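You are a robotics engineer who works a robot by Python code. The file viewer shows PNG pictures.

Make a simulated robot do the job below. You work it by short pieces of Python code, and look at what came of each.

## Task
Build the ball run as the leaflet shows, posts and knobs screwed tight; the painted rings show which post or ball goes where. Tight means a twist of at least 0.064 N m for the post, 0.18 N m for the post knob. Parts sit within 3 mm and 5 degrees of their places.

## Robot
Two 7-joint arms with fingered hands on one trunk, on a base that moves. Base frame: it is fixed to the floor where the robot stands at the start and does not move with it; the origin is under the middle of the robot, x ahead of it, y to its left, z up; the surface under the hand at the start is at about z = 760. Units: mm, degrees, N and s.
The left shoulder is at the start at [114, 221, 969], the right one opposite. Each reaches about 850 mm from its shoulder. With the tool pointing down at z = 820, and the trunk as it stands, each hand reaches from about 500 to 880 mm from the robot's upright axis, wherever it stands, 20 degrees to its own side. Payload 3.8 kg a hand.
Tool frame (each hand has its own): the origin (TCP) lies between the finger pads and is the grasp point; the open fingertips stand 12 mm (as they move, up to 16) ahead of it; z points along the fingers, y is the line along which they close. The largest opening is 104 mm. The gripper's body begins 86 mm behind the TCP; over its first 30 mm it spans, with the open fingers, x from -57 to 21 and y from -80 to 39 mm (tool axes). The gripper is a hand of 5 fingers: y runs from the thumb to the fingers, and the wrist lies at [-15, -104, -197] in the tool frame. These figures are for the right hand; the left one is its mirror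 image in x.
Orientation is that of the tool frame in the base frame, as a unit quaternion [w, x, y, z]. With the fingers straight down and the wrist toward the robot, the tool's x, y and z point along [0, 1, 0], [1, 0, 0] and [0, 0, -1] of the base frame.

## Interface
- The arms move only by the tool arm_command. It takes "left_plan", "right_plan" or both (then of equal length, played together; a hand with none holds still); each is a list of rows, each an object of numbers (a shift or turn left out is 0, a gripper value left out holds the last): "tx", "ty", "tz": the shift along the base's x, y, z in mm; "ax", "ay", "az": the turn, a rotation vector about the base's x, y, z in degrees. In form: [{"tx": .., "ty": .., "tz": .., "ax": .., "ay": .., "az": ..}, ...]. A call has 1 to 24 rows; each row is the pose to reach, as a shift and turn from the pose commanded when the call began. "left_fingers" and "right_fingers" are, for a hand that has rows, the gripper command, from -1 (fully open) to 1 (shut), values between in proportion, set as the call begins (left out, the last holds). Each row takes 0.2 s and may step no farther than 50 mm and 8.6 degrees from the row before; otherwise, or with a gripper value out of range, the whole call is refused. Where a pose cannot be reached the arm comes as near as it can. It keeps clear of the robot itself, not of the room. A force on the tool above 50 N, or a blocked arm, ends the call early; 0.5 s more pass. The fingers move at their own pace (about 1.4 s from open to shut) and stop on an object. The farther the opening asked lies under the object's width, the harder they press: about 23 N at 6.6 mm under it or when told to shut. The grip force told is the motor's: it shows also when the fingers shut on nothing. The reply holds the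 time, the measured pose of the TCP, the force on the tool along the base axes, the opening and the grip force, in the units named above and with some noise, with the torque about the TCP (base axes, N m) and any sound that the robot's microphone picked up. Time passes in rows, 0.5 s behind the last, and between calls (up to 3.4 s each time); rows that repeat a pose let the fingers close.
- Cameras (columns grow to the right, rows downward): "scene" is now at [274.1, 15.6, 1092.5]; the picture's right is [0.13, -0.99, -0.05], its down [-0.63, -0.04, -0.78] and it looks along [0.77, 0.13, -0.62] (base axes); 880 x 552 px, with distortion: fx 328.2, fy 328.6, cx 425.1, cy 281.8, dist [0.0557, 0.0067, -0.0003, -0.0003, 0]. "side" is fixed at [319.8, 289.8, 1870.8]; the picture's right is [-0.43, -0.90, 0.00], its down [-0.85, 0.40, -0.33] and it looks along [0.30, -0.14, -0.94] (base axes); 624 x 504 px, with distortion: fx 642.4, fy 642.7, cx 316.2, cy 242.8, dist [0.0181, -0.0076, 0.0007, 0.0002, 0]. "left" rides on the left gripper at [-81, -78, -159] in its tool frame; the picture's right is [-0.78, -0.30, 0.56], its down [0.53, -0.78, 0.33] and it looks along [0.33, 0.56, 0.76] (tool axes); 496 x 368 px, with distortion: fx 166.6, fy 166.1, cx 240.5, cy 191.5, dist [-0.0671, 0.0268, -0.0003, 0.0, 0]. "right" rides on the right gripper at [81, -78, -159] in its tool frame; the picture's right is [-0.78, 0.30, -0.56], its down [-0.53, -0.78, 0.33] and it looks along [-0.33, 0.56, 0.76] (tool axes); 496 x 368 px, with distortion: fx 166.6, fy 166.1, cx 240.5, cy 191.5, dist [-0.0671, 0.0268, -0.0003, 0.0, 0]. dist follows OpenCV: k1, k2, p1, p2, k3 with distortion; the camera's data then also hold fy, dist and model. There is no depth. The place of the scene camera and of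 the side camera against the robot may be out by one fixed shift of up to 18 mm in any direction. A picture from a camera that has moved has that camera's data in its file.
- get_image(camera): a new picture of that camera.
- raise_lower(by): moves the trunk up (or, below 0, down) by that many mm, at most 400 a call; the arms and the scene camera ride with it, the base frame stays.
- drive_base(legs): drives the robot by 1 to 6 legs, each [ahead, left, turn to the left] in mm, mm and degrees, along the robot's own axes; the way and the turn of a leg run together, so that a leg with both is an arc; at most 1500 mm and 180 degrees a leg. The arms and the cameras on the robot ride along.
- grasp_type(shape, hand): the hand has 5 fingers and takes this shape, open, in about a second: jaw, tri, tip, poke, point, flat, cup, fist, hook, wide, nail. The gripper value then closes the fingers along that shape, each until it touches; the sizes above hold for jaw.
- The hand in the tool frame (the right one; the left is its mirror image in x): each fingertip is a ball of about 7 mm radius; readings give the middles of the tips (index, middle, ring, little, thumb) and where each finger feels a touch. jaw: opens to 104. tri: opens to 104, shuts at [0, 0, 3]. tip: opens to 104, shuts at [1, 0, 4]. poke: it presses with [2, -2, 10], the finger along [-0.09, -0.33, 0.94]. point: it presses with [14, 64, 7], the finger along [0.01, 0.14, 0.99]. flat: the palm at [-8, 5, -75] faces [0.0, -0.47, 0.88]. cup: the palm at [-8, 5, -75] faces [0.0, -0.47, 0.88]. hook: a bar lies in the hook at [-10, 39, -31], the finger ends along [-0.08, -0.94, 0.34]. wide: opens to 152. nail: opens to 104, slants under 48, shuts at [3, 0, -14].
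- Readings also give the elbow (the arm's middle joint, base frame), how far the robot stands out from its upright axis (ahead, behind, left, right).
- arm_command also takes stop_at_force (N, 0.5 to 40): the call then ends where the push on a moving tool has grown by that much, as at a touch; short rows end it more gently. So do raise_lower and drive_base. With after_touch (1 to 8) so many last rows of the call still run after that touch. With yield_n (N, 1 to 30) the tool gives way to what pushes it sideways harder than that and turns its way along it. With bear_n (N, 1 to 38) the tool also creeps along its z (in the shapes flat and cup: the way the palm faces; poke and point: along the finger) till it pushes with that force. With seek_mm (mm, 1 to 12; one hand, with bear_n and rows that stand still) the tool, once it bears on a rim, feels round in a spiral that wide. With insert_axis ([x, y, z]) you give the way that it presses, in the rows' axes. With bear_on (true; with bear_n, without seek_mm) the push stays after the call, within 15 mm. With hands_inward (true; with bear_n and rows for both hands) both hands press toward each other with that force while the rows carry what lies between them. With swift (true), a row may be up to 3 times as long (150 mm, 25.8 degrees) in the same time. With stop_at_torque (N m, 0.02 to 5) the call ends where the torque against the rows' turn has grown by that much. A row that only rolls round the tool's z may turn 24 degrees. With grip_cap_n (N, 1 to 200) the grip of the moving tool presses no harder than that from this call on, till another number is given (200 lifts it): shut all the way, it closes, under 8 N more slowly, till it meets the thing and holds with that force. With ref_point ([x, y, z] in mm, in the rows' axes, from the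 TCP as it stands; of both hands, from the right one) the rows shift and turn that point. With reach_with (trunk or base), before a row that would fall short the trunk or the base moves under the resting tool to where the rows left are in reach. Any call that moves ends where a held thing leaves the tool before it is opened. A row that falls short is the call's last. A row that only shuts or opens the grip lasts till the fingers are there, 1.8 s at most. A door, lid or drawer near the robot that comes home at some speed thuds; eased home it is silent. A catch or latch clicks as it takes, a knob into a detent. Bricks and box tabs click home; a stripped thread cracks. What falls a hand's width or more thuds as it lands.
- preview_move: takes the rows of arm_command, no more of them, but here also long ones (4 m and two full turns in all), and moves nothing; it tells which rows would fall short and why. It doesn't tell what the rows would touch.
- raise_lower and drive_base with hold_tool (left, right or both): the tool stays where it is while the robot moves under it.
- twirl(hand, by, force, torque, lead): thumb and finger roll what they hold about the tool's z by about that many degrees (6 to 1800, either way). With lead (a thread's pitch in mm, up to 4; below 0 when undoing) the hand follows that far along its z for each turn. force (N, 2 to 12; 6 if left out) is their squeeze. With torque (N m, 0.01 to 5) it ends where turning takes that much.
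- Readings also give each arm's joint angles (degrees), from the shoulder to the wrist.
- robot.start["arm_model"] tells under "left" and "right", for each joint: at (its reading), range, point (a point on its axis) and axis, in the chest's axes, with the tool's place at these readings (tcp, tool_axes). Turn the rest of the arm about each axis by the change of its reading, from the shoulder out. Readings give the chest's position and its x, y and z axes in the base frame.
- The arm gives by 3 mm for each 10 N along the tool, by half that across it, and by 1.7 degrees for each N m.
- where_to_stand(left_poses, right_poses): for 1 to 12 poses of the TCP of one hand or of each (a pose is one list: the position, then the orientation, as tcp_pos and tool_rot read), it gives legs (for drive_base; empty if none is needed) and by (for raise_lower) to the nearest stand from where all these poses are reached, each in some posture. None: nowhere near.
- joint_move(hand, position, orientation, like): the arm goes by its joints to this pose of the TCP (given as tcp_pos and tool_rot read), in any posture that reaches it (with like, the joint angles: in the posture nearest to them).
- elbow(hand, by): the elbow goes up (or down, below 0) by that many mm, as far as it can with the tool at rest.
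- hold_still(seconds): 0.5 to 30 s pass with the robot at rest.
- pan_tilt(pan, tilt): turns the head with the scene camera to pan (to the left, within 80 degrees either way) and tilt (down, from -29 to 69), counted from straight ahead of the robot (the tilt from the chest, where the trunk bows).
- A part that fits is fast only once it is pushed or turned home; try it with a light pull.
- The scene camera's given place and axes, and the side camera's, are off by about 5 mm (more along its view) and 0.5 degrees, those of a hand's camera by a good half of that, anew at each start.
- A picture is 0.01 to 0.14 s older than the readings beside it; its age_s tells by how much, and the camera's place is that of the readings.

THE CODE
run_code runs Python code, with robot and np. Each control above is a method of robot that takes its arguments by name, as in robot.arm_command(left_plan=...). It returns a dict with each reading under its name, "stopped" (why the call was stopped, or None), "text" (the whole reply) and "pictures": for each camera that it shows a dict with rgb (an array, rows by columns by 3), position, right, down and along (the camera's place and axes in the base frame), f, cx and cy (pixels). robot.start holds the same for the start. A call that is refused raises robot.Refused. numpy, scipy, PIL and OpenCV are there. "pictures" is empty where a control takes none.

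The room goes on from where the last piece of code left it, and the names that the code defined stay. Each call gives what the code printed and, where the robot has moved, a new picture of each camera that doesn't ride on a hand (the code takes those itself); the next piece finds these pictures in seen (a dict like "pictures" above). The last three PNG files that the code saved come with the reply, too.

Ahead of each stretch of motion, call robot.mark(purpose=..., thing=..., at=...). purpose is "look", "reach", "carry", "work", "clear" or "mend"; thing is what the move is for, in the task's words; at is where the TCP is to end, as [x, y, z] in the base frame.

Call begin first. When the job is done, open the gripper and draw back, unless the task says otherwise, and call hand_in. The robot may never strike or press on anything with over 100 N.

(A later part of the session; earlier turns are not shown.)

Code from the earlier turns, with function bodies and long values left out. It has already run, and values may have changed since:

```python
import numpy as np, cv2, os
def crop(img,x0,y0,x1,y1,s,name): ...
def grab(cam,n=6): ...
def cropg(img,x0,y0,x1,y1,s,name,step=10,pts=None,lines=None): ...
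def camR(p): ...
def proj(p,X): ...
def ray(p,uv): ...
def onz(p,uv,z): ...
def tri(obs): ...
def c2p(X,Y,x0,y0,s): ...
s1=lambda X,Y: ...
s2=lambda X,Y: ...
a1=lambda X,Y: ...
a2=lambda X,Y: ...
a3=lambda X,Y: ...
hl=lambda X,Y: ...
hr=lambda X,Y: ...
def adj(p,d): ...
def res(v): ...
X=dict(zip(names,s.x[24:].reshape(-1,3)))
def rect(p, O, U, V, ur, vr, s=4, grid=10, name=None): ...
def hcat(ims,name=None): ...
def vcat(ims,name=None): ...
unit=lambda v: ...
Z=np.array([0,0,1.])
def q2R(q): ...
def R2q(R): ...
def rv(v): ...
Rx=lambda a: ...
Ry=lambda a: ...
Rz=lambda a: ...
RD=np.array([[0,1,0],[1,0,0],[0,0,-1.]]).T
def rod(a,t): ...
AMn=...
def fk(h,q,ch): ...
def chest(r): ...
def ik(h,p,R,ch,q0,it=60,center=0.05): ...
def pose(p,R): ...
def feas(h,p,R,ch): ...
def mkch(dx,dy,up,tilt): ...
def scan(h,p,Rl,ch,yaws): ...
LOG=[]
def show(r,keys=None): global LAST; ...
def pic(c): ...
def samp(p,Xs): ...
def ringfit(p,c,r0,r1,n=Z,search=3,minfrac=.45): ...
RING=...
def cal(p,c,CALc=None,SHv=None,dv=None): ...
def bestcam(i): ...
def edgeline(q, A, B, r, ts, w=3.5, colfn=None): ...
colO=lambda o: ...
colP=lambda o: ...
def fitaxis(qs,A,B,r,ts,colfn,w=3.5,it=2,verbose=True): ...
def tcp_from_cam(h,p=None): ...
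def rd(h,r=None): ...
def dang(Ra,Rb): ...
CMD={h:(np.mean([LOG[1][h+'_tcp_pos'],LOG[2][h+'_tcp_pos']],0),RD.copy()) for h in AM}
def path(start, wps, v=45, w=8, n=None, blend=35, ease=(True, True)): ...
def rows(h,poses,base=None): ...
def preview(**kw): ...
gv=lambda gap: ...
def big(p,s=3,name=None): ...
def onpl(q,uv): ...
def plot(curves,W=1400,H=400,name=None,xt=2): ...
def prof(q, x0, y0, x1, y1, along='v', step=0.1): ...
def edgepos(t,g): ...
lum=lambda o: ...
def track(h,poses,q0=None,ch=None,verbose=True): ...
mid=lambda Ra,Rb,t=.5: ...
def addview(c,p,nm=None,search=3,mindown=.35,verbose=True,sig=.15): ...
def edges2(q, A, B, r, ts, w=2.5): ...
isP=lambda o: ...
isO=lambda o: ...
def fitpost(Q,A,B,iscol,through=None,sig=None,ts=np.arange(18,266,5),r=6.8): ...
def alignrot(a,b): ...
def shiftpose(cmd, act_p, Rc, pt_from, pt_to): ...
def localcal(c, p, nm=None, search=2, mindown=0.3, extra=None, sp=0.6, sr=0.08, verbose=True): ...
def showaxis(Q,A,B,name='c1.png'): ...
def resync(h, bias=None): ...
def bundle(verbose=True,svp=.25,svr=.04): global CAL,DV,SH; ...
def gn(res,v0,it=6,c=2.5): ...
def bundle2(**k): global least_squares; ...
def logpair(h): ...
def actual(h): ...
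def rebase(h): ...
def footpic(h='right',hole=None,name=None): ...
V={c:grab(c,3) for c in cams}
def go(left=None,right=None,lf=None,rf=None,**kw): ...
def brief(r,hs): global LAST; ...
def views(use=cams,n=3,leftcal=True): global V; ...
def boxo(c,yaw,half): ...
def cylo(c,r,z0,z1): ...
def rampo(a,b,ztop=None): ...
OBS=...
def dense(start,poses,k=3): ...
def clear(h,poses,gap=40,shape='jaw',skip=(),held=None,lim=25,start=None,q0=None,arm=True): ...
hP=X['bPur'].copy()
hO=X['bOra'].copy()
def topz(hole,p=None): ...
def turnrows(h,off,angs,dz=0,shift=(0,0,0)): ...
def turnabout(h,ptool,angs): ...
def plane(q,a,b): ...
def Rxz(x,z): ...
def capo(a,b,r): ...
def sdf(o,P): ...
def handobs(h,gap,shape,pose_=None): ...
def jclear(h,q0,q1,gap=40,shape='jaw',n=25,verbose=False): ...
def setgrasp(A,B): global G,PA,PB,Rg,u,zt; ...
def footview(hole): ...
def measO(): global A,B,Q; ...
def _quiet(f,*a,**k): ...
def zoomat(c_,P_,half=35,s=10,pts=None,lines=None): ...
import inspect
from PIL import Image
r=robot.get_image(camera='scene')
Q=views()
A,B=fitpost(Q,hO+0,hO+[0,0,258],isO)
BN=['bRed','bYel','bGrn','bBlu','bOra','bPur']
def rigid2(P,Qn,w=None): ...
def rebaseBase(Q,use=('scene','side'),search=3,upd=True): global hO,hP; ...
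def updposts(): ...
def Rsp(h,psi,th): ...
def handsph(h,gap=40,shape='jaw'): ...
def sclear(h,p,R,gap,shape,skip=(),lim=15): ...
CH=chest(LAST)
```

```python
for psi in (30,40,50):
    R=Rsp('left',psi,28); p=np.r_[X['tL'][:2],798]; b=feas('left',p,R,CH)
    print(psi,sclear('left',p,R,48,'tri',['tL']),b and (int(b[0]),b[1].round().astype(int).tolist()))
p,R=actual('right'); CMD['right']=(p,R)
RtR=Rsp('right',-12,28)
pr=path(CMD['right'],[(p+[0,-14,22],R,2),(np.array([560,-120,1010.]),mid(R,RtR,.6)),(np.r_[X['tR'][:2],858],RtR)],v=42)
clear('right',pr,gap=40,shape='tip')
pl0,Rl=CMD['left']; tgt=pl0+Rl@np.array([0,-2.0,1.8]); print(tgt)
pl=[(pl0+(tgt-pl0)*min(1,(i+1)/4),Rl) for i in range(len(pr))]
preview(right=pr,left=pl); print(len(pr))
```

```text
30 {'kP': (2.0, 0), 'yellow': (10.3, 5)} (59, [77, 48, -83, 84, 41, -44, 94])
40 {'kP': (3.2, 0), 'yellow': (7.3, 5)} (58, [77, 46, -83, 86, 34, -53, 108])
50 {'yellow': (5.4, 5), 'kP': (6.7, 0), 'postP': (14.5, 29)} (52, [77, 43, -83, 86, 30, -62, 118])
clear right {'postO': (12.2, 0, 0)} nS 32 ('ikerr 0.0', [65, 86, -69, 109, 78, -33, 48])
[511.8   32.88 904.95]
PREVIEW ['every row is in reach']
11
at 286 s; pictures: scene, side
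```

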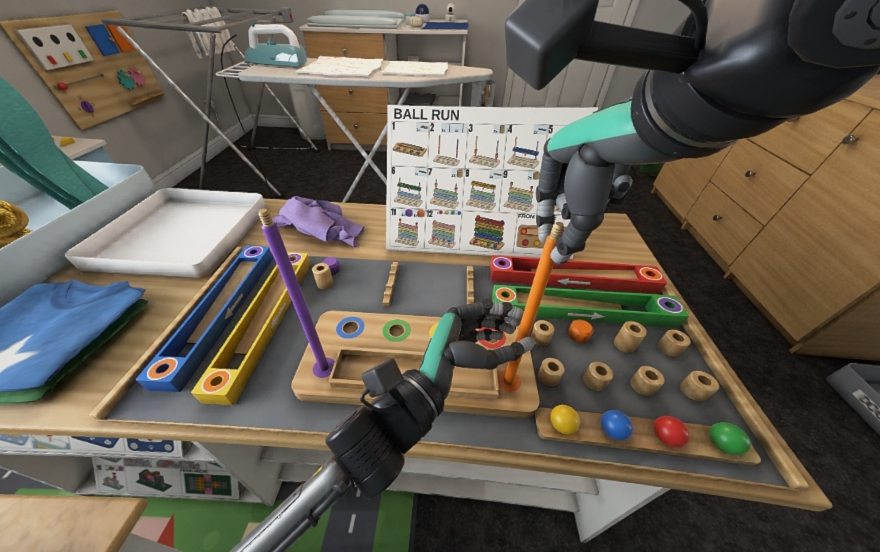

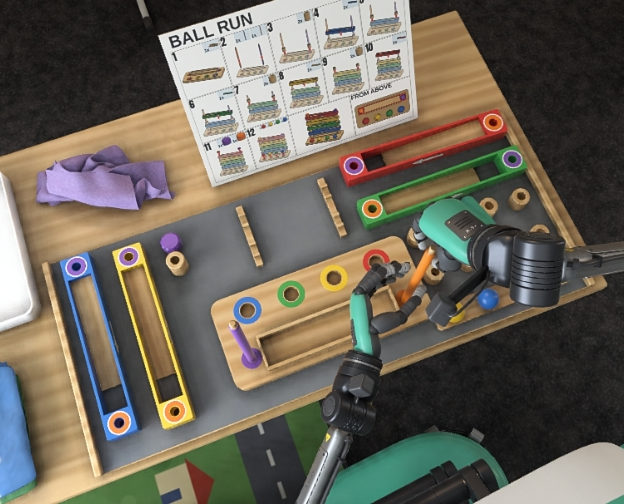

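```python
robot.mark(purpose='reach',thing='tall spacer (right hand); orange post (left hand)',at=[float(v) for v in pr[-1][0]])
r=go(left=pl+[pl[-1]],right=pr+[pr[-1]],rf=46,grip_cap_n=200)
Q=views()
A,B=fitpost(Q,hO+0,hO+[0,0,258],isO,through=(hO,.5))
p,R=actual('left'); u=unit(B-A); t=(p-A)@u; print(p,' post in tool',R.T@(A+u*t-p),R.T@u)
p,R=rd('left'); print(p,' post in tool',R.T@(A+u*t-p))
print(actual('right')[0]-CMD['right'][0])
```

```text
t 288.7  
  left [511.3  33.9 906.3] err [-0.5   1.02  1.35] [-0.1 -0.  -0. ] F [0.5, -0.1, -0.1]  M [0.0, -0.02, -0.02] gap 22.9 grip 0.0 q [14, 21, -45, 116, -15, -14, 120] touch 
  right [ 592.7 -176.5  860. ] err [-1.    0.31  2.  ] [0.2 0.3 0.2] F [-0.2, 1.9, 0.0]  M [0.0, 0.0, -0.04] gap 46.1 grip 0.1 q [61, 86, -64, 109, 79, -34, 47] touch 
  scene 28 t 18.0 248.0 res [-0.17  0.01  0.17] r 7.02
  side 26 t 18.0 238.0 res [0.16 0.38 0.49] r 6.95
  left 24 t 23.0 253.0 res [-0.31 -0.26 -0.1 ] r 6.68
  right 3 t 18.0 28.0 res [-0.   -0.    0.14] r 7.15
  sd [0.2  0.38 0.69 0.51] A [510.82  32.62 787.84] B [ 510.85   32.13 1045.84] lean [ 0.01 -0.11]
[512.13  35.19 904.45]  post in tool [-0.07 -1.76  2.52] [-1.    0.04  0.  ]
[511.3  33.9 906.3]  post in tool [ 1.82 -0.8   1.4 ]
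[ 0.53 -0.31 -0.58]
at 289 s; pictures: scene, side
```

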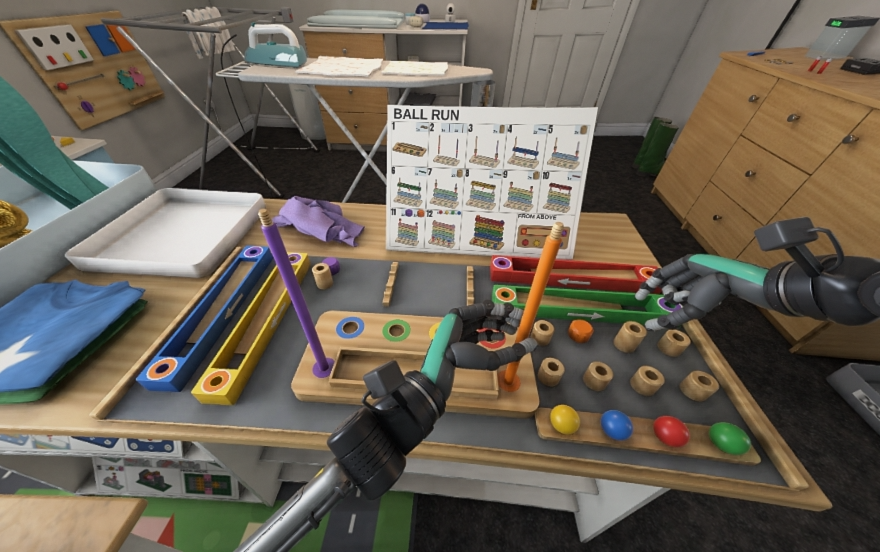

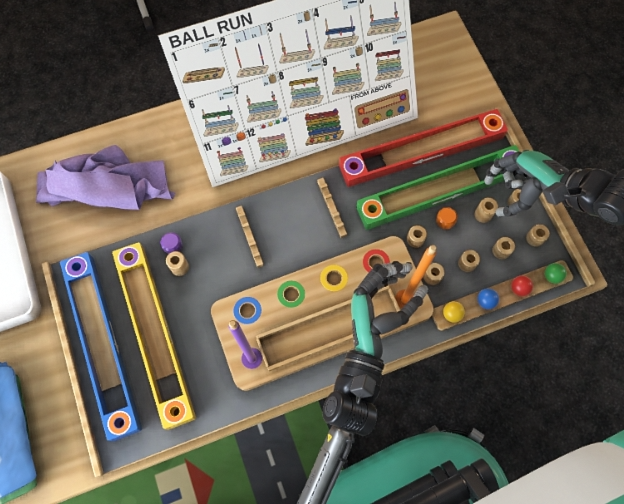

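```python
for r_ in LOG[-45:]:
    if r_.get('left_grip_force',0)>2: print(r_['clock'],r_['left_finger_gap'],r_['left_grip_force'],r_['left_force'],r_['left_moment'],r_.get('left_touch'),r_['stopped'])
robot.mark(purpose='work',thing='orange post',at=[float(v) for v in CMD['left'][0]])
r=go(left=[CMD['left']]*3,lf=9.5)
print(r['left_fingertips'])
```

```text
117.6 21.7 5.0 [-0.4, 1.2, 0.1] [0.03, 0.0, 0.0] None None
125.6 11.5 10.7 [-0.1, 0.1, 0.2] [0.0, -0.01, 0.03] [[0.4, 8.1, 4.6], None, None, None, [0.8, -5.9, 3.6]] None
128.1 9.6 11.0 [-2.6, 0.4, 0.0] [-0.03, -0.01, 0.01] [[0.4, 8.2, 5.1], None, None, None, [-0.2, -5.9, 3.2]] None
128.8 10.6 6.4 [-2.7, 0.2, 0.5] [0.01, -0.02, -0.02] [[1.2, 7.6, 4.0], None, None, None, [0.5, -6.0, 2.8]] None
150.2 24.1 12.5 [0.1, -0.1, 0.0] [0.02, 0.0, -0.03] None None
152.5 10.1 12.0 [1.1, 2.7, 0.1] [0.01, -0.06, 0.02] [[-6.3, 5.7, 2.5], [5.0, 6.3, 6.4], None, None, [-0.9, -4.9, 1.1]] None
156.6 0.1 20.1 [3.7, 3.2, 2.1] [-0.02, -0.01, 0.04] [[-8.6, 7.4, 3.5], [2.9, 1.1, 3.2], None, None, [2.0, -4.1, 1.9]] None
160.5 5.4 8.6 [-0.4, 0.3, -0.3] [-0.02, -0.01, 0.02] [[-4.7, 4.9, 3.9], [5.9, 5.8, 3.9], None, None, [0.2, -6.3, 2.5]] None
161.6 5.2 8.6 [0.0, 0.0, -0.7] [-0.01, 0.01, 0.04] [[-5.0, 5.2, 3.1], [5.7, 5.4, 3.8], None, None, [0.1, -6.1, 3.0]] None
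171.9 6.7 10.2 [-0.4, 0.3, -0.8] [-0.04, 0.01, 0.0] [[-8.7, 6.1, 5.2], [8.0, 5.8, 3.6], None, None, [-0.3, -8.4, 2.5]] None
175.4 5.2 18.3 [1.7, -2.7, 1.4] [0.03, 0.03, 0.03] [[-8.7, 3.9, 2.9], [7.5, 4.4, 1.9], None, None, [0.1, -7.6, 1.5]] stopped in row 10 (left hand): the torque grew by the amount asked; the commanded pose is now the measured one
176.3 5.1 17.8 [1.3, -1.8, 0.4] [0.01, 0.06, 0.06] [[-10.1, 4.1, 2.5], [8.2, 5.7, 2.7], None, None, [0.0, -8.3, 2.5]] None
203.0 10.3 14.3 [-0.5, -0.6, -0.2] [0.02, -0.02, -0.01] [[-7.2, 6.3, 2.6], [10.4, 6.3, 1.4], [27.5, 4.2, 0.8], None, [-0.2, -8.3, 1.5]] None
203.0 10.3 14.3 [-0.5, -0.6, -0.2] [0.02, -0.02, -0.01] [[-7.2, 6.3, 2.6], [10.4, 6.3, 1.4], [27.5, 4.2, 0.8], None, [-0.2, -8.3, 1.5]] None
206.3 10.2 10.0 [1.1, 0.1, 0.3] [0.01, -0.03, 0.02] [[-5.7, 6.3, 3.5], [10.8, 5.0, 2.0], [27.0, 4.2, 0.7], None, [0.0, -8.1, 0.2]] None
206.3 10.2 10.0 [1.1, 0.1, 0.3] [0.01, -0.03, 0.02] [[-5.7, 6.3, 3.5], [10.8, 5.0, 2.0], [27.0, 4.2, 0.7], None, [0.0, -8.1, 0.2]] None
209.8 7.2 2.2 [0.2, -0.9, -0.6] [0.04, -0.01, 0.01] [[-5.8, 6.5, 2.3], [11.3, 4.6, 3.0], None, None, [0.3, -8.6, 1.6]] None
210.6 7.2 10.1 [-0.3, 0.8, -1.2] [0.01, 0.03, -0.02] [[-6.1, 5.9, 3.1], [11.8, 4.9, 1.5], None, None, [0.0, -8.4, 2.1]] None
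211.3 7.2 10.5 [-0.3, -0.7, -0.2] [-0.02, 0.02, 0.0] [[-5.4, 6.1, 3.7], [10.7, 5.6, 1.4], [27.3, 5.2, 0.7], None, [0.2, -7.1, 1.9]] None
213.3 6.3 9.0 [-0.1, 0.4, 0.3] [-0.02, 0.03, -0.02] [[-7.7, 6.0, 2.7], [11.1, 5.2, 1.8], [27.6, 3.6, 1.6], None, [-0.1, -8.1, 1.7]] stopped in row 7 (left hand): the force on the tool changed by as much as was asked; the commanded pose now lies on the row's line, as far along as the tool got
214.2 6.7 8.5 [-0.6, -0.2, -1.0] [-0.02, 0.01, 0.02] [[-5.7, 4.8, 2.8], [9.8, 5.3, 2.8], [27.7, 5.1, 1.1], None, [0.2, -7.8, 1.9]] None
215.7 6.6 10.8 [0.5, -0.1, 0.0] [0.0, 0.0, 0.01] [[-6.0, 6.1, 3.5], [10.1, 5.6, 1.4], [27.2, 5.6, 0.5], None, [-0.6, -6.9, 1.6]] None
218.2 5.5 6.1 [-0.4, -1.1, -1.4] [0.03, 0.01, 0.0] [[-6.5, 5.1, 3.8], [11.0, 4.9, 2.5], [26.5, 4.5, 1.4], None, [0.4, -8.0, 2.1]] stopped in row 10 (left hand): the force on the tool changed by as much as was asked; the commanded pose now lies on the row's line, as far along as the tool got
222.3 5.1 7.4 [-0.3, -1.4, 0.1] [-0.04, -0.06, 0.01] [[-5.6, 4.5, 2.6], [10.2, 4.6, 2.9], [27.2, 5.4, 0.7], None, [-0.3, -8.3, 2.3]] None
223.2 6.4 6.7 [0.9, -2.9, -0.8] [0.0, -0.03, 0.02] [[-6.0, 5.3, 2.7], [10.4, 4.8, 2.0], [26.8, 5.0, 0.9], None, [0.2, -8.1, 2.3]] None
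226.4 5.8 6.1 [-0.3, -2.6, -1.0] [0.02, 0.01, -0.04] [[-6.4, 4.3, 3.3], [10.4, 6.1, 3.4], [27.9, 5.5, 1.5], None, [0.1, -8.1, 2.7]] None
t 290.0  
  left [509.8  34.4 905.9] err [-2.    1.52  0.95] [-0.1 -0.  -0. ] F [-1.9, -1.5, 0.5] [-1.49, -0.93, -0.25] M [0.03, -0.02, -0.01] gap 11.7 grip 10.8 q [14, 20, -45, 116, -15, -14, 120] touch [[-6.7, 5.7, 2.4], [11.1, 5.5, 2.0], [26.9, 4.1, 1.0], None, [0.4, -8.1, 0.6]]
[[-5.8, 10.5, 3.5], [10.4, 10.7, 2.3], [28.3, 9.3, -0.8], [43.1, 8.8, -12.5], [-0.3, -13.6, 1.1]]
at 290 s; pictures: scene, side
```

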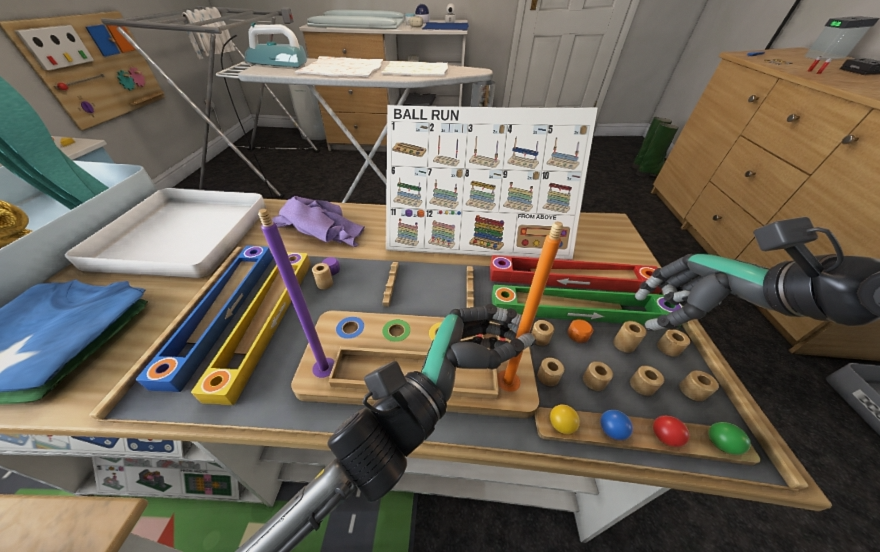

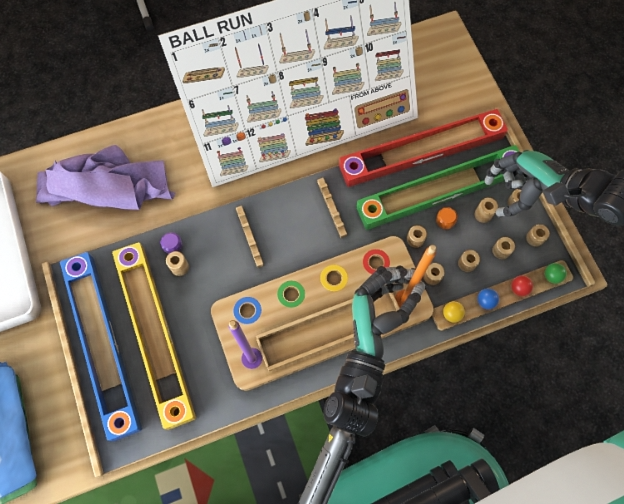

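```python
ps=turnabout('left',[0,-1.8,1.2],-3*np.arange(1,11))
preview(left=ps); clear('left',ps,gap=12,skip=['postO'],lim=40)
R0=CMD['left'][1]
r=go(left=ps,stop_at_torque=.09)
print(dang(rd('left')[1],R0),r['left_fingertips'])
```

```text
PREVIEW ['every row is in reach']
clear left {'postP': (18.9, 9, 29), 'tray': (35.3, 9, 29)} nS 32 ('ikerr 0.0', [59, 37, -80, 99, 12, 16, 131])
t 293.7  
  left [512.9  33.3 905. ] err [0.56 1.4  0.05] [ 0.1 -0.3 -0.1] F [-1.0, -2.1, 0.5]  M [-0.01, -0.01, 0.03] gap 11.1 grip 5.3 q [57, 37, -78, 100, 7, 16, 135] touch [[-5.6, 5.5, 1.7], None, [26.7, 4.4, 1.6], None, [-0.1, -9.0, 2.0]]
[  0.17  -0.22 -30.1 ] [[-6.3, 10.9, 3.3], [11.4, 11.4, 3.5], [26.8, 8.6, 0.7], [43.1, 8.8, -12.5], [-0.3, -14.1, 3.2]]
at 294 s; pictures: scene, side
```

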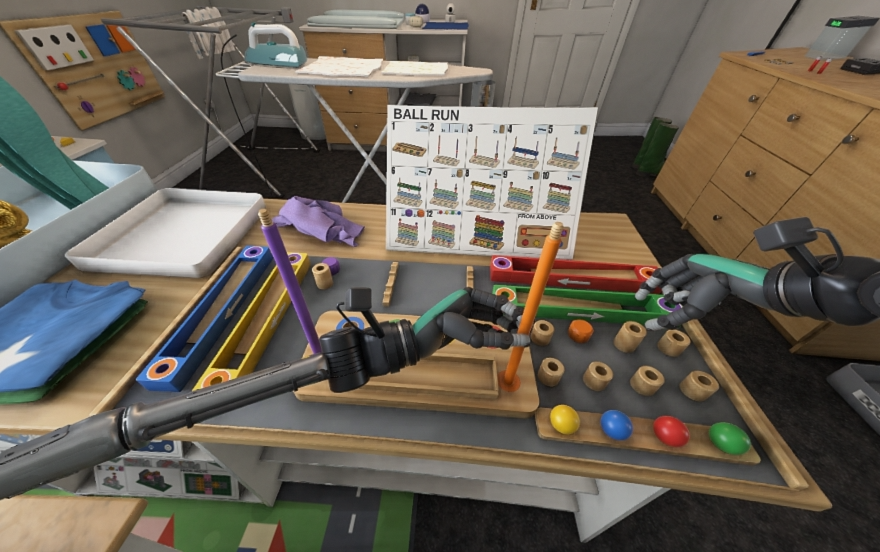

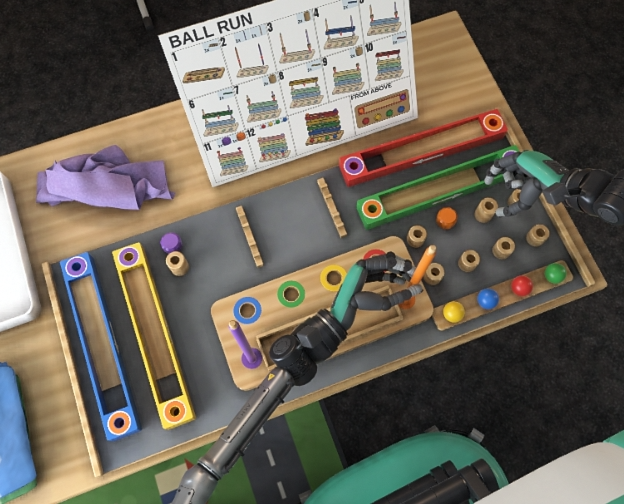

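```python
robot.mark(purpose='work',thing='orange post',at=[float(v) for v in CMD['left'][0]])
ps=turnabout('left',[0,-1.8,1.2],[3,10,18,25,29,30])
p_,R_=ps[-1]; ps[-1]=(p_+np.array([-.2,-.3,0]),R_)
r=go(left=ps,lf=22)
r=go(left=[CMD['left']]*3,lf=4.5)
print(r['left_fingertips'])
```

```text
t 295.4  
  left [510.5  34.4 905.3] err [-1.1   1.82  0.35] [-0.1  0.   0.2] F [0.4, 0.1, -0.5]  M [-0.03, -0.02, -0.01] gap 22.3 grip 0.1 q [13, 19, -44, 116, -11, -13, 115] touch 
t 297.1  
  left [510.9  34.4 905.1] err [-0.7   1.82  0.15] [ 0.  -0.   0.1] F [-2.2, -2.3, 0.1] [-1.48, -0.84, -0.32] M [0.02, -0.07, 0.04] gap 8.4 grip 17.3 q [12, 19, -44, 116, -11, -13, 115] touch [[-6.9, 6.1, 1.8], [10.6, 4.4, 2.3], [26.7, 3.8, 1.0], None, [0.0, -8.4, 1.7]]
[[-7.1, 10.0, 3.8], [10.0, 10.2, 2.9], [27.5, 9.0, 0.0], [42.9, 9.0, -12.3], [0.0, -13.3, 2.7]]
at 297 s; pictures: scene, side
```

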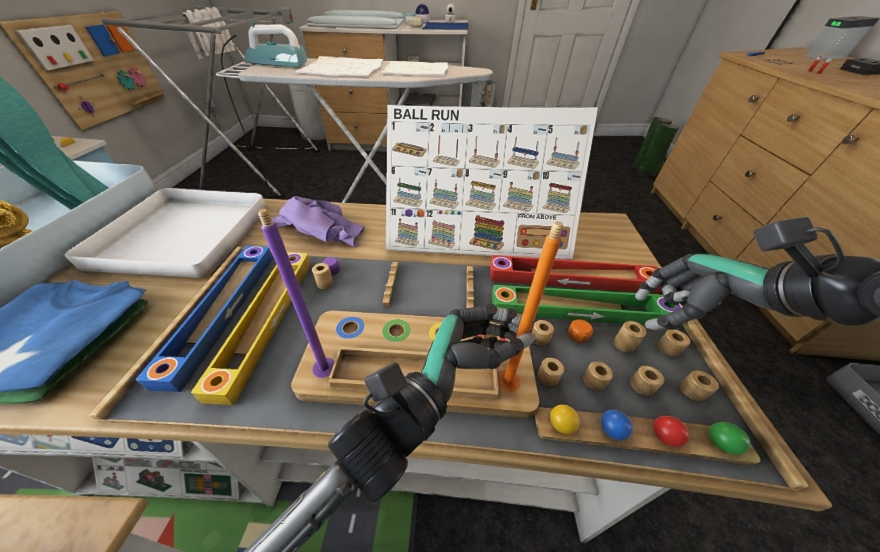

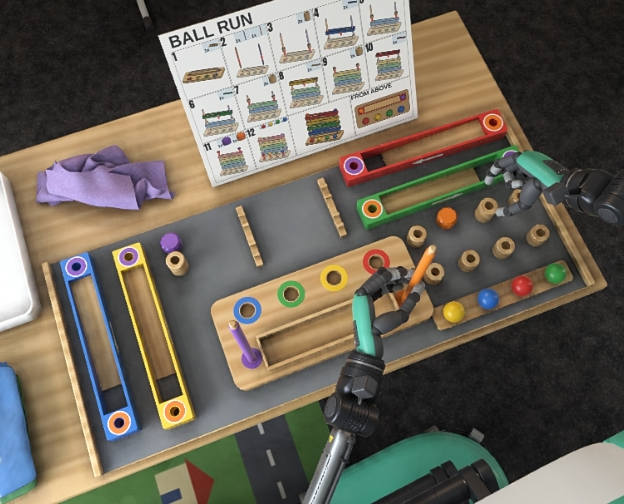

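```python
ps=turnabout('left',[0,-1.8,1.6],-3*np.arange(1,10))
R0=CMD['left'][1]; before=grab('scene',6)
r=go(left=ps,stop_at_torque=.09)
print(dang(rd('left')[1],R0),r['left_fingertips'])
after=grab('scene',6)
hcat([topz(hO,before),topz(hO,after),topz(hP,after)]).save('a.png') if True else None
```

```text
t 299.8 STOP: stopped in row 7 (left hand): the torque grew by the amount asked; the commanded pose is now the measured one 
  left [511.5  32.3 905.8] err [-0.79  0.6   0.85] [ 0.  -0.3 11.3] F [-0.3, 0.8, 0.3]  M [0.0, -0.02, 0.03] gap 9.2 grip 15.4 q [36, 34, -59, 109, 7, -1, 120] touch [[-6.3, 5.2, 3.2], [10.8, 4.2, 2.4], [27.2, 4.0, 0.9], None, [-0.1, -8.8, 3.2]]
[  0.09  -0.3  -15.67] [[-5.3, 10.1, 2.9], [11.5, 10.3, 2.5], [27.7, 7.3, 0.1], [42.9, 9.0, -12.3], [-0.4, -13.6, 2.7]]
at 300 s; pictures: scene, side, a.png
```

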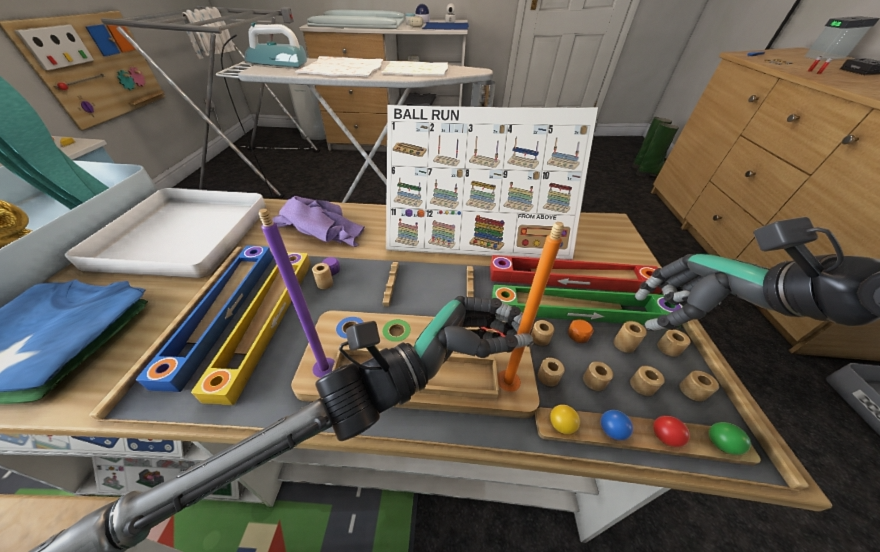

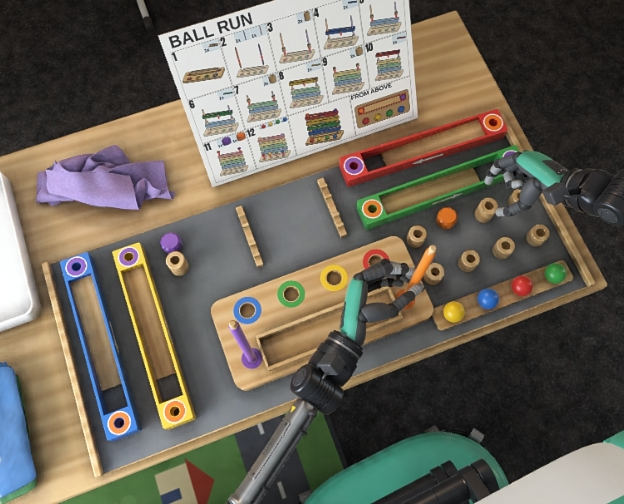

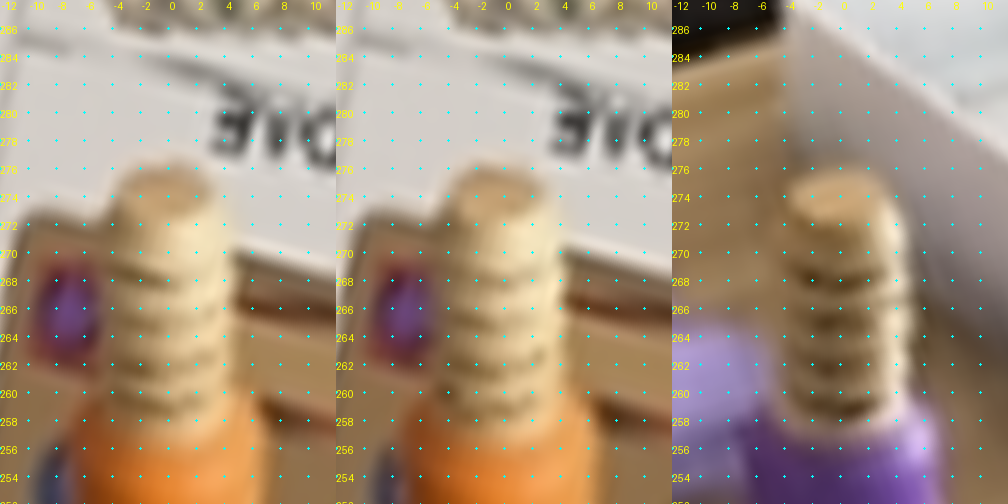

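```python
p0,R0=CMD['left']; print(p0,R0.round(2))
RtL=Rsp('left',25,28); hov=np.r_[X['tL'][:2],862]
print(sclear('left',np.r_[X['tL'][:2],802],RtL,46,'tri',['tL'],lim=40))
back=p0-R0[:,2]*30+[-6,0,4]
cands={
 'over':[(back,R0,1.5),(np.array([500,150,1010.]),mid(R0,RtL,.3)),(np.array([530,260,1115.]),mid(R0,RtL,.62)),(np.array([620,350,1080.]),mid(R0,RtL,.85)),(hov+[-20,10,60],RtL),(hov,RtL)],
 'front':[(back,R0,1.5),(np.array([440,200,915.]),mid(R0,RtL,.15)),(np.array([440,340,915.]),mid(R0,RtL,.35)),(np.array([540,430,900.]),mid(R0,RtL,.6)),(hov+[-40,30,15],RtL),(hov,RtL)],
 'front2':[(back,R0,1.5),(np.array([450,200,900.]),mid(R0,RtL,.05)),(np.array([440,380,900.]),mid(R0,RtL,.2)),(np.array([560,450,900.]),mid(R0,RtL,.55)),(hov+[-40,30,15],RtL),(hov,RtL)]}
PP={}
for k,w in cands.items():
    PP[k]=path(CMD['left'],w,v=44,blend=60); print(k,len(PP[k])); tr=clear('left',PP[k],gap=46,shape='jaw',lim=45); print([t_[0].round().astype(int).tolist() for t_ in tr[::3]]); preview(left=PP[k])
```

```text
[511.02  34.55 903.54] [[ 0.05  0.99 -0.1 ]
 [-0.   -0.1  -1.  ]
 [-1.    0.05 -0.  ]]
{'kP': (5.8, 4), 'yellow': (14.8, 5), 'table': (21.1, 4)}
over 18
clear left {'postP': (-1.2, 6, 15), 'postO': (14.5, 0, 0), 'tL': (37.7, 17, 8), 'tray': (43.9, 0, 21)} nS 32 ('ikerr 0.0', [76, 50, -71, 87, 49, -50, 79])
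[[35, 37, -59, 111, 8, 0, 120], [51, 61, -59, 135, 25, -24, 123], [79, 75, -57, 138, 68, -44, 104], [87, 72, -56, 123, 77, -62, 87], [84, 65, -62, 109, 66, -63, 79], [79, 55, -69, 94, 53, -55, 78]]
PREVIEW ['every row is in reach']
front 18
clear left {'postO': (14.2, 0, 0), 'postP': (28.4, 6, 2), 'tL': (37.7, 17, 8), 'tray': (43.4, 0, 21)} nS 32 ('ikerr 19.4', [-52, 145, 31, 87, 63, -18, 115])
[[35, 36, -59, 111, 8, 0, 120], [20, 60, -46, 129, 11, 0, 120], [-48, 80, 23, 137, 18, 8, 122], [-65, 75, 49, 127, -32, 16, 171], [-15, 113, -3, 116, -11, 1, 171], [-40, 146, 16, 98, 45, -12, 139]]
PREVIEW ['every row is in reach']
front2 19
clear left {'postO': (14.2, 0, 0), 'postP': (18.1, 6, 14), 'tL': (37.7, 18, 8), 'tray': (43.3, 0, 21)} nS 32 ('ikerr 0.0', [-56, 140, 39, 87, 63, -24, 108])
[[35, 36, -59, 111, 8, 0, 120], [21, 58, -48, 124, 12, 8, 119], [-12, 84, -18, 127, 32, 24, 109], [-11, 116, -31, 121, 59, 47, 97], [-16, 123, -15, 111, 63, 26, 104], [-45, 121, 32, 104, 61, -19, 102], [-56, 140, 39, 87, 63, -24, 108]]
PREVIEW ['every row is in reach']
at 300 s; pictures: scene, side
```

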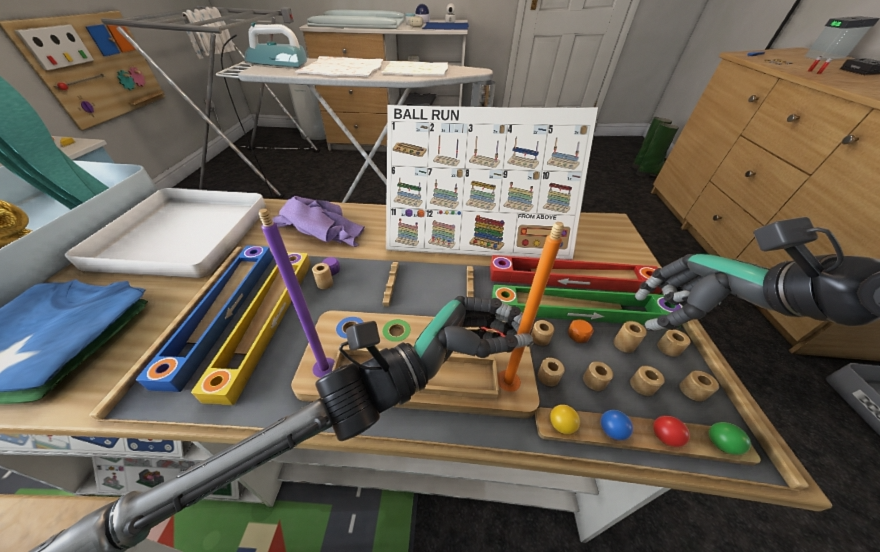

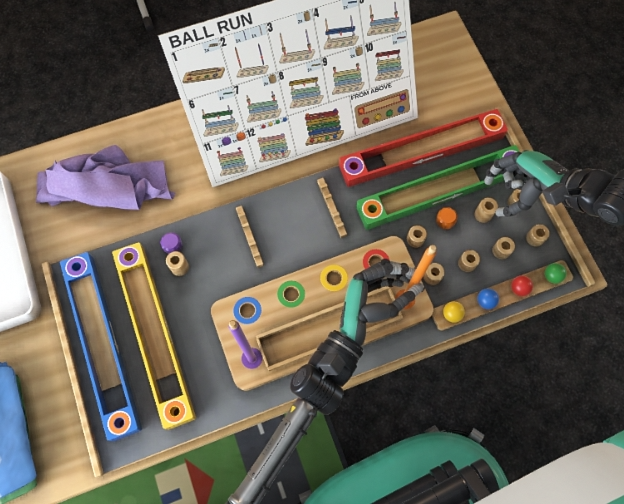

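```python
w=[(back,R0,1.5),(np.array([505,95,1020.]),mid(R0,RtL,.25)),(np.array([520,170,1120.]),mid(R0,RtL,.5)),(np.array([580,310,1145.]),mid(R0,RtL,.75)),(np.array([680,385,1040.]),mid(R0,RtL,.92)),(hov+[-8,5,50],RtL),(hov,RtL)]
pl=path(CMD['left'],w,v=46,blend=60); print(len(pl)); tr=clear('left',pl,gap=46,shape='jaw',lim=80); print([t_[0].round().astype(int).tolist() for t_ in tr[::2]]); preview(left=pl)
print([np.linalg.norm(a[0]-b[0]).round() for a,b in zip([CMD['left']]+pl,pl)],[np.linalg.norm(dang(a[1],b[1])).round(1) for a,b in zip([CMD['left']]+pl,pl)])
```

```text
19
clear left {'postO': (14.5, 0, 0), 'tL': (37.7, 18, 8), 'tray': (44.1, 0, 21), 'yellow': (47.5, 18, 8), 'postP': (51.9, 8, 12), 'base': (58.1, 0, 21), 'kP': (58.4, 18, 4), 'table': (69.8, 0, 29)} nS 32 ('ikerr 0.0', [75, 50, -70, 87, 49, -51, 79])
[[35, 37, -59, 111, 8, -1, 120], [46, 48, -59, 128, 17, -20, 123], [67, 56, -58, 137, 40, -41, 120], [84, 61, -54, 135, 65, -56, 110], [89, 67, -52, 126, 78, -64, 95], [90, 68, -53, 117, 79, -69, 83], [87, 65, -58, 108, 72, -66, 76], [83, 60, -63, 100, 64, -62, 74], [78, 53, -68, 92, 54, -56, 77], [75, 50, -70, 87, 49, -51, 79]]
PREVIEW ['every row is in reach']
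[np.float64(16.0), np.float64(32.0), np.float64(44.0), np.float64(44.0), np.float64(44.0), np.float64(45.0), np.float64(42.0), np.float64(43.0), np.float64(45.0), np.float64(43.0), np.float64(40.0), np.float64(44.0), np.float64(45.0), np.float64(43.0), np.float64(43.0), np.float64(45.0), np.float64(45.0), np.float64(36.0), np.float64(18.0)] [np.float64(0.3), np.float64(3.5), np.float64(6.4), np.float64(6.6), np.float64(6.3), np.float64(6.1), np.float64(5.8), np.float64(5.2), np.float64(5.0), np.float64(4.9), np.float64(3.9), np.float64(3.2), np.float64(3.2), np.float64(2.9), np.float64(2.1), np.float64(1.8), np.float64(1.5), np.float64(0.4), np.float64(0.0)]
at 300 s; pictures: scene, side
```

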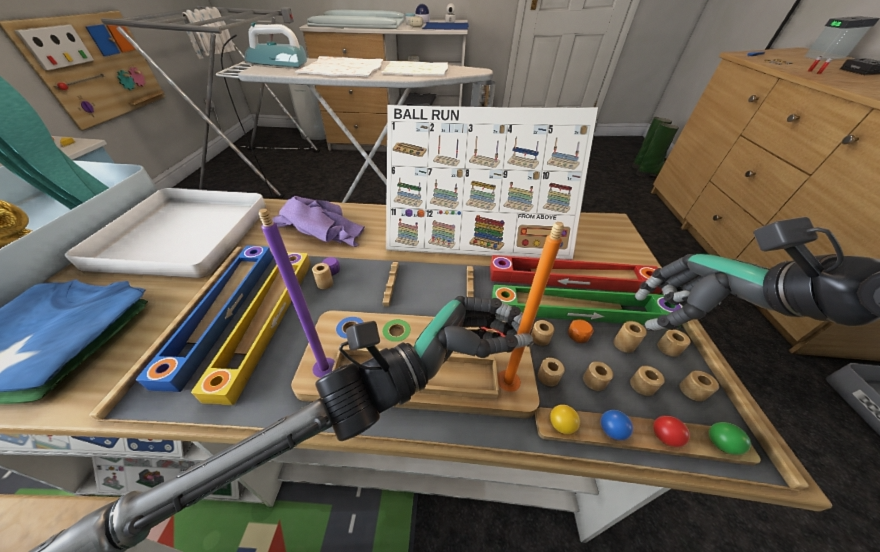

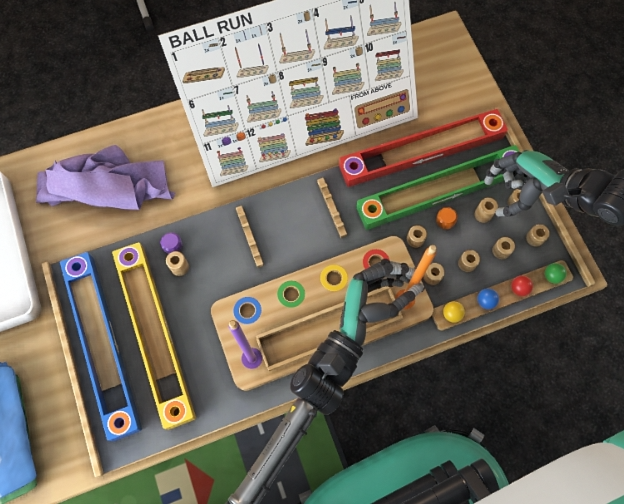

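```python
robot.mark(purpose='reach',thing='tall spacers',at=[float(v) for v in hov])
r=go(left=[CMD['left']]*2+pl,lf=50)
for h in ('left','right'):
    r=robot.grasp_type(shape='tri',hand=h); brief(r,[h]); print(r[h+'_fingertips'])
Q=views()
rebaseBase(Q,use=('scene','side')); updposts()
for h,n in (('left','tL'),('right','tR')):
    print(h,'act-cmd',(actual(h)[0]-CMD[h][0]).round(2),dang(actual(h)[1],CMD[h][1]).round(2))
    for c in ('scene','side',h):
        f=ringfit(Q[c],X[n],*RING[n],search=2); print(n,c,None if f is None else ((f[0]-X[n]).round(2),f[1]))
Image.fromarray(np.hstack([V['left']['rgb'],V['right']['rgb']])).resize((1984,736)).save('c.png')
```

```text
t 305.6  
  left [738.9 361.2 864.4] err [ 0.91 -1.68  2.4 ] [-0.4 -0.2 -0.1] F [-0.4, 0.3, 0.1]  M [-0.02, 0.0, 0.01] gap 49.7 grip 0.0 q [74, 50, -68, 87, 49, -51, 78] touch 
t 306.5  
  left [738.5 361.1 864.7] err [ 0.51 -1.78  2.7 ] [-0.4 -0.2 -0.1] F [0.4, -0.3, -0.8]  M [-0.01, -0.02, 0.02] gap 94.6 grip 0.0 q [74, 50, -68, 88, 49, -51, 78] touch 
[[-8.0, 58.3, 3.0], [9.8, 59.3, 4.3], [25.8, -7.7, -53.0], [36.2, -9.8, -57.3], [-0.5, -59.1, 0.3]]
t 307.8  
  right [ 592.7 -176.4  860.1] err [-1.    0.41  2.1 ] [-0.   0.1  0.2] F [-0.1, 0.6, 0.4]  M [-0.02, 0.04, -0.02] gap 99.1 grip 0.1 q [60, 86, -64, 109, 78, -34, 48] touch 
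[[8.1, 58.4, 2.4], [-8.6, 54.9, 3.5], [-24.9, -6.4, -54.3], [-37.0, -7.3, -62.0], [0.6, -59.5, 1.8]]
   bRed scene [ 0.15 -0.05] 1.0;   bRed side [ 0.17 -0.03] 1.0;   bYel scene [ 0.15 -0.08] 1.0;   bYel side [ 0.11 -0.02] 1.0;   bGrn scene [ 0.08 -0.09] 1.0;   bGrn side [0.14 0.  ] 1.0;   bBlu scene [ 0.05 -0.15] 1.0;   bBlu side [ 0.11 -0.08] 1.0;
 base turn 0.02 hP [ 0.08 -0.08  0.  ] hO [ 0.16 -0.09  0.  ]
left act-cmd [ 1.34 -3.95  1.71] [-0.42 -0.33 -0.01]
tL scene (array([ 1.4 , -1.61,  0.  ]), np.float64(0.5833333333333334))
tL side None
tL left (array([ 0.98, -0.97,  0.  ]), np.float64(1.0))
right act-cmd [ 0.39 -0.18 -0.37] [-0.03  0.06  0.02]
tR scene (array([-0.09,  0.1 ,  0.  ]), np.float64(1.0))
tR side (array([-0.23, -0.08,  0.  ]), np.float64(1.0))
tR right (array([ 0.31, -0.48,  0.  ]), np.float64(1.0))
at 319 s; pictures: scene, side, c.png
```

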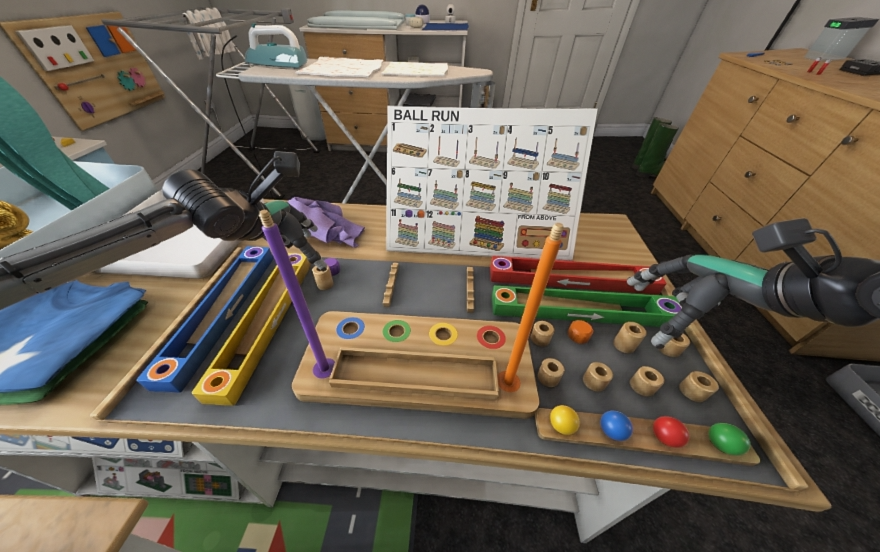

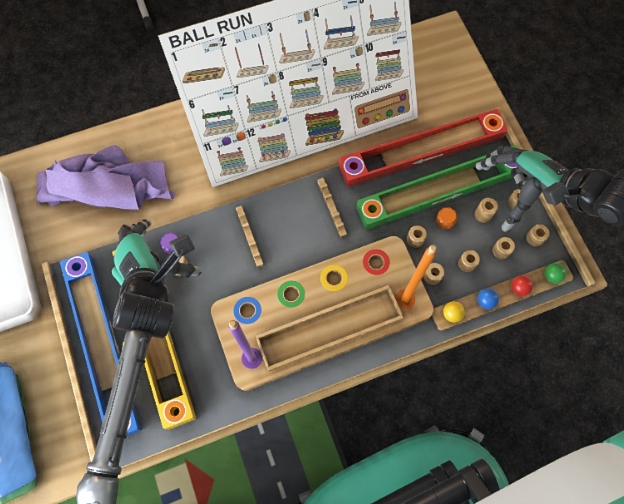

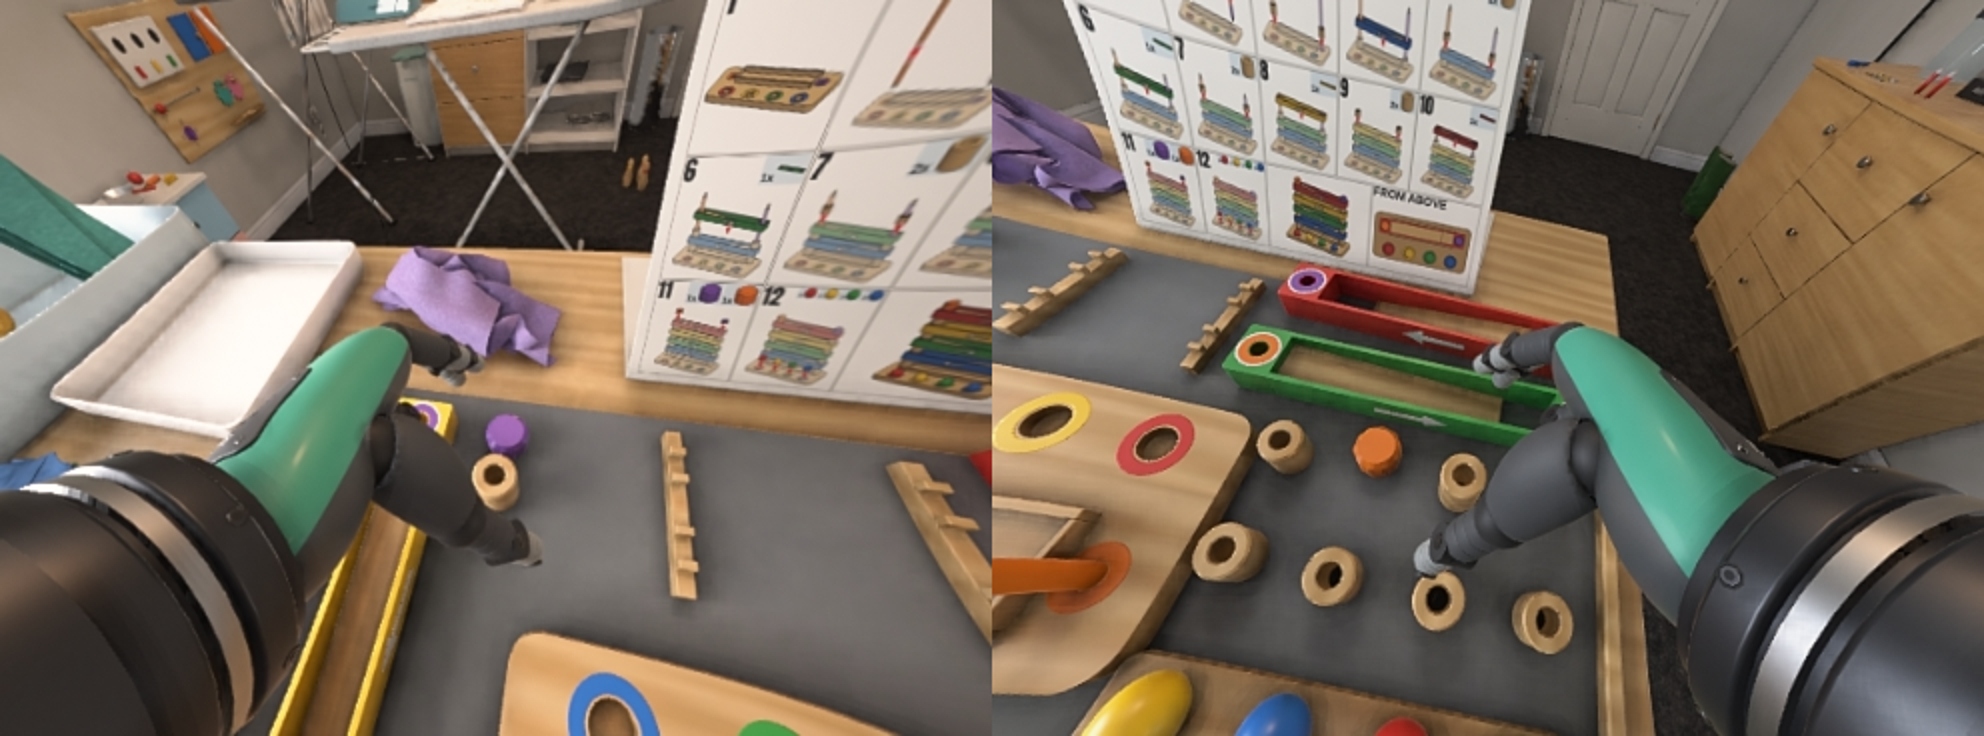

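```python
PT=np.array([0,0,3.5])
def seenring(h,n,q=None,search=2):
    q=q or cal(grab(h,3),h); f=ringfit(q,X[n],*RING[n],search=search); return None if f is None else f[0]
pls={}
for h,n in (('left','tL'),('right','tR')):
    c=seenring(h,n); pa,Ra=actual(h); p,R=CMD[h]
    tgt=np.r_[c[:2],799.]-R@PT; d=tgt-pa; print(h,c,d)
    pls[h]=path(CMD[h],[(p+d*[1,1,.45],R),(p+d,R,1.6)],v=16,n=6,blend=10)
    print(sclear(h,tgt,R,46,'tri',[n],lim=20))
robot.mark(purpose='reach',thing='tall spacers',at=[float(v) for v in pls['left'][-1][0]])
r=go(left=pls['left']+[pls['left'][-1]],right=pls['right']+[pls['right'][-1]],lf=45,rf=45)
Q=views(('left','right'))
for h,n in (('left','tL'),('right','tR')):
    pa,Ra=actual(h); f=ringfit(Q[h],X[n],*RING[n],search=2); c=X[n] if f is None else f[0]
    print(h,f is not None,'axis in tool',Ra.T@(np.r_[c[:2],799]-pa),r[h+'_fingertips'])
Image.fromarray(np.hstack([V['left']['rgb'][130:290,150:330],V['right']['rgb'][130:290,150:330]])).resize((1800,800),Image.BICUBIC).save('c.png')
```

```text
left [738.97 361.9  809.83] [ -0.99   4.35 -61.57]
{'kP': (6.1, 4), 'yellow': (14.4, 5)}
right [ 594.01 -177.27  809.82] [ -0.32  -1.93 -55.7 ]
{'green': (9.6, 5)}
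t 328.1  
  left [737.3 366.1 803.2] err [ 0.31 -1.13  2.77] [-0.4 -0.2 -0.1] F [-0.3, 0.0, -0.2]  M [0.06, 0.0, 0.01] gap 43.9 grip 0.2 q [68, 48, -69, 83, 44, -44, 80] touch 
  right [ 593.1 -177.8  805.3] err [-0.28  0.93  3.  ] [-0.   0.1  0.2] F [0.5, -0.4, -0.7]  M [-0.01, -0.01, 0.01] gap 43.8 grip 0.0 q [56, 83, -67, 105, 74, -27, 48] touch 
left True axis in tool [-1.13 -0.07  4.6 ] [[-8.3, 28.1, 4.1], [8.9, 28.8, 3.9], [25.1, -7.1, -55.1], [36.0, -7.7, -61.6], [0.5, -30.4, 3.3]]
right True axis in tool [-0.61  0.44  4.91] [[7.0, 29.3, 3.8], [-9.1, 28.5, 4.1], [-24.9, -6.4, -54.3], [-35.5, -7.7, -61.1], [-0.4, -30.1, 2.9]]
at 328 s; pictures: scene, side, c.png
```

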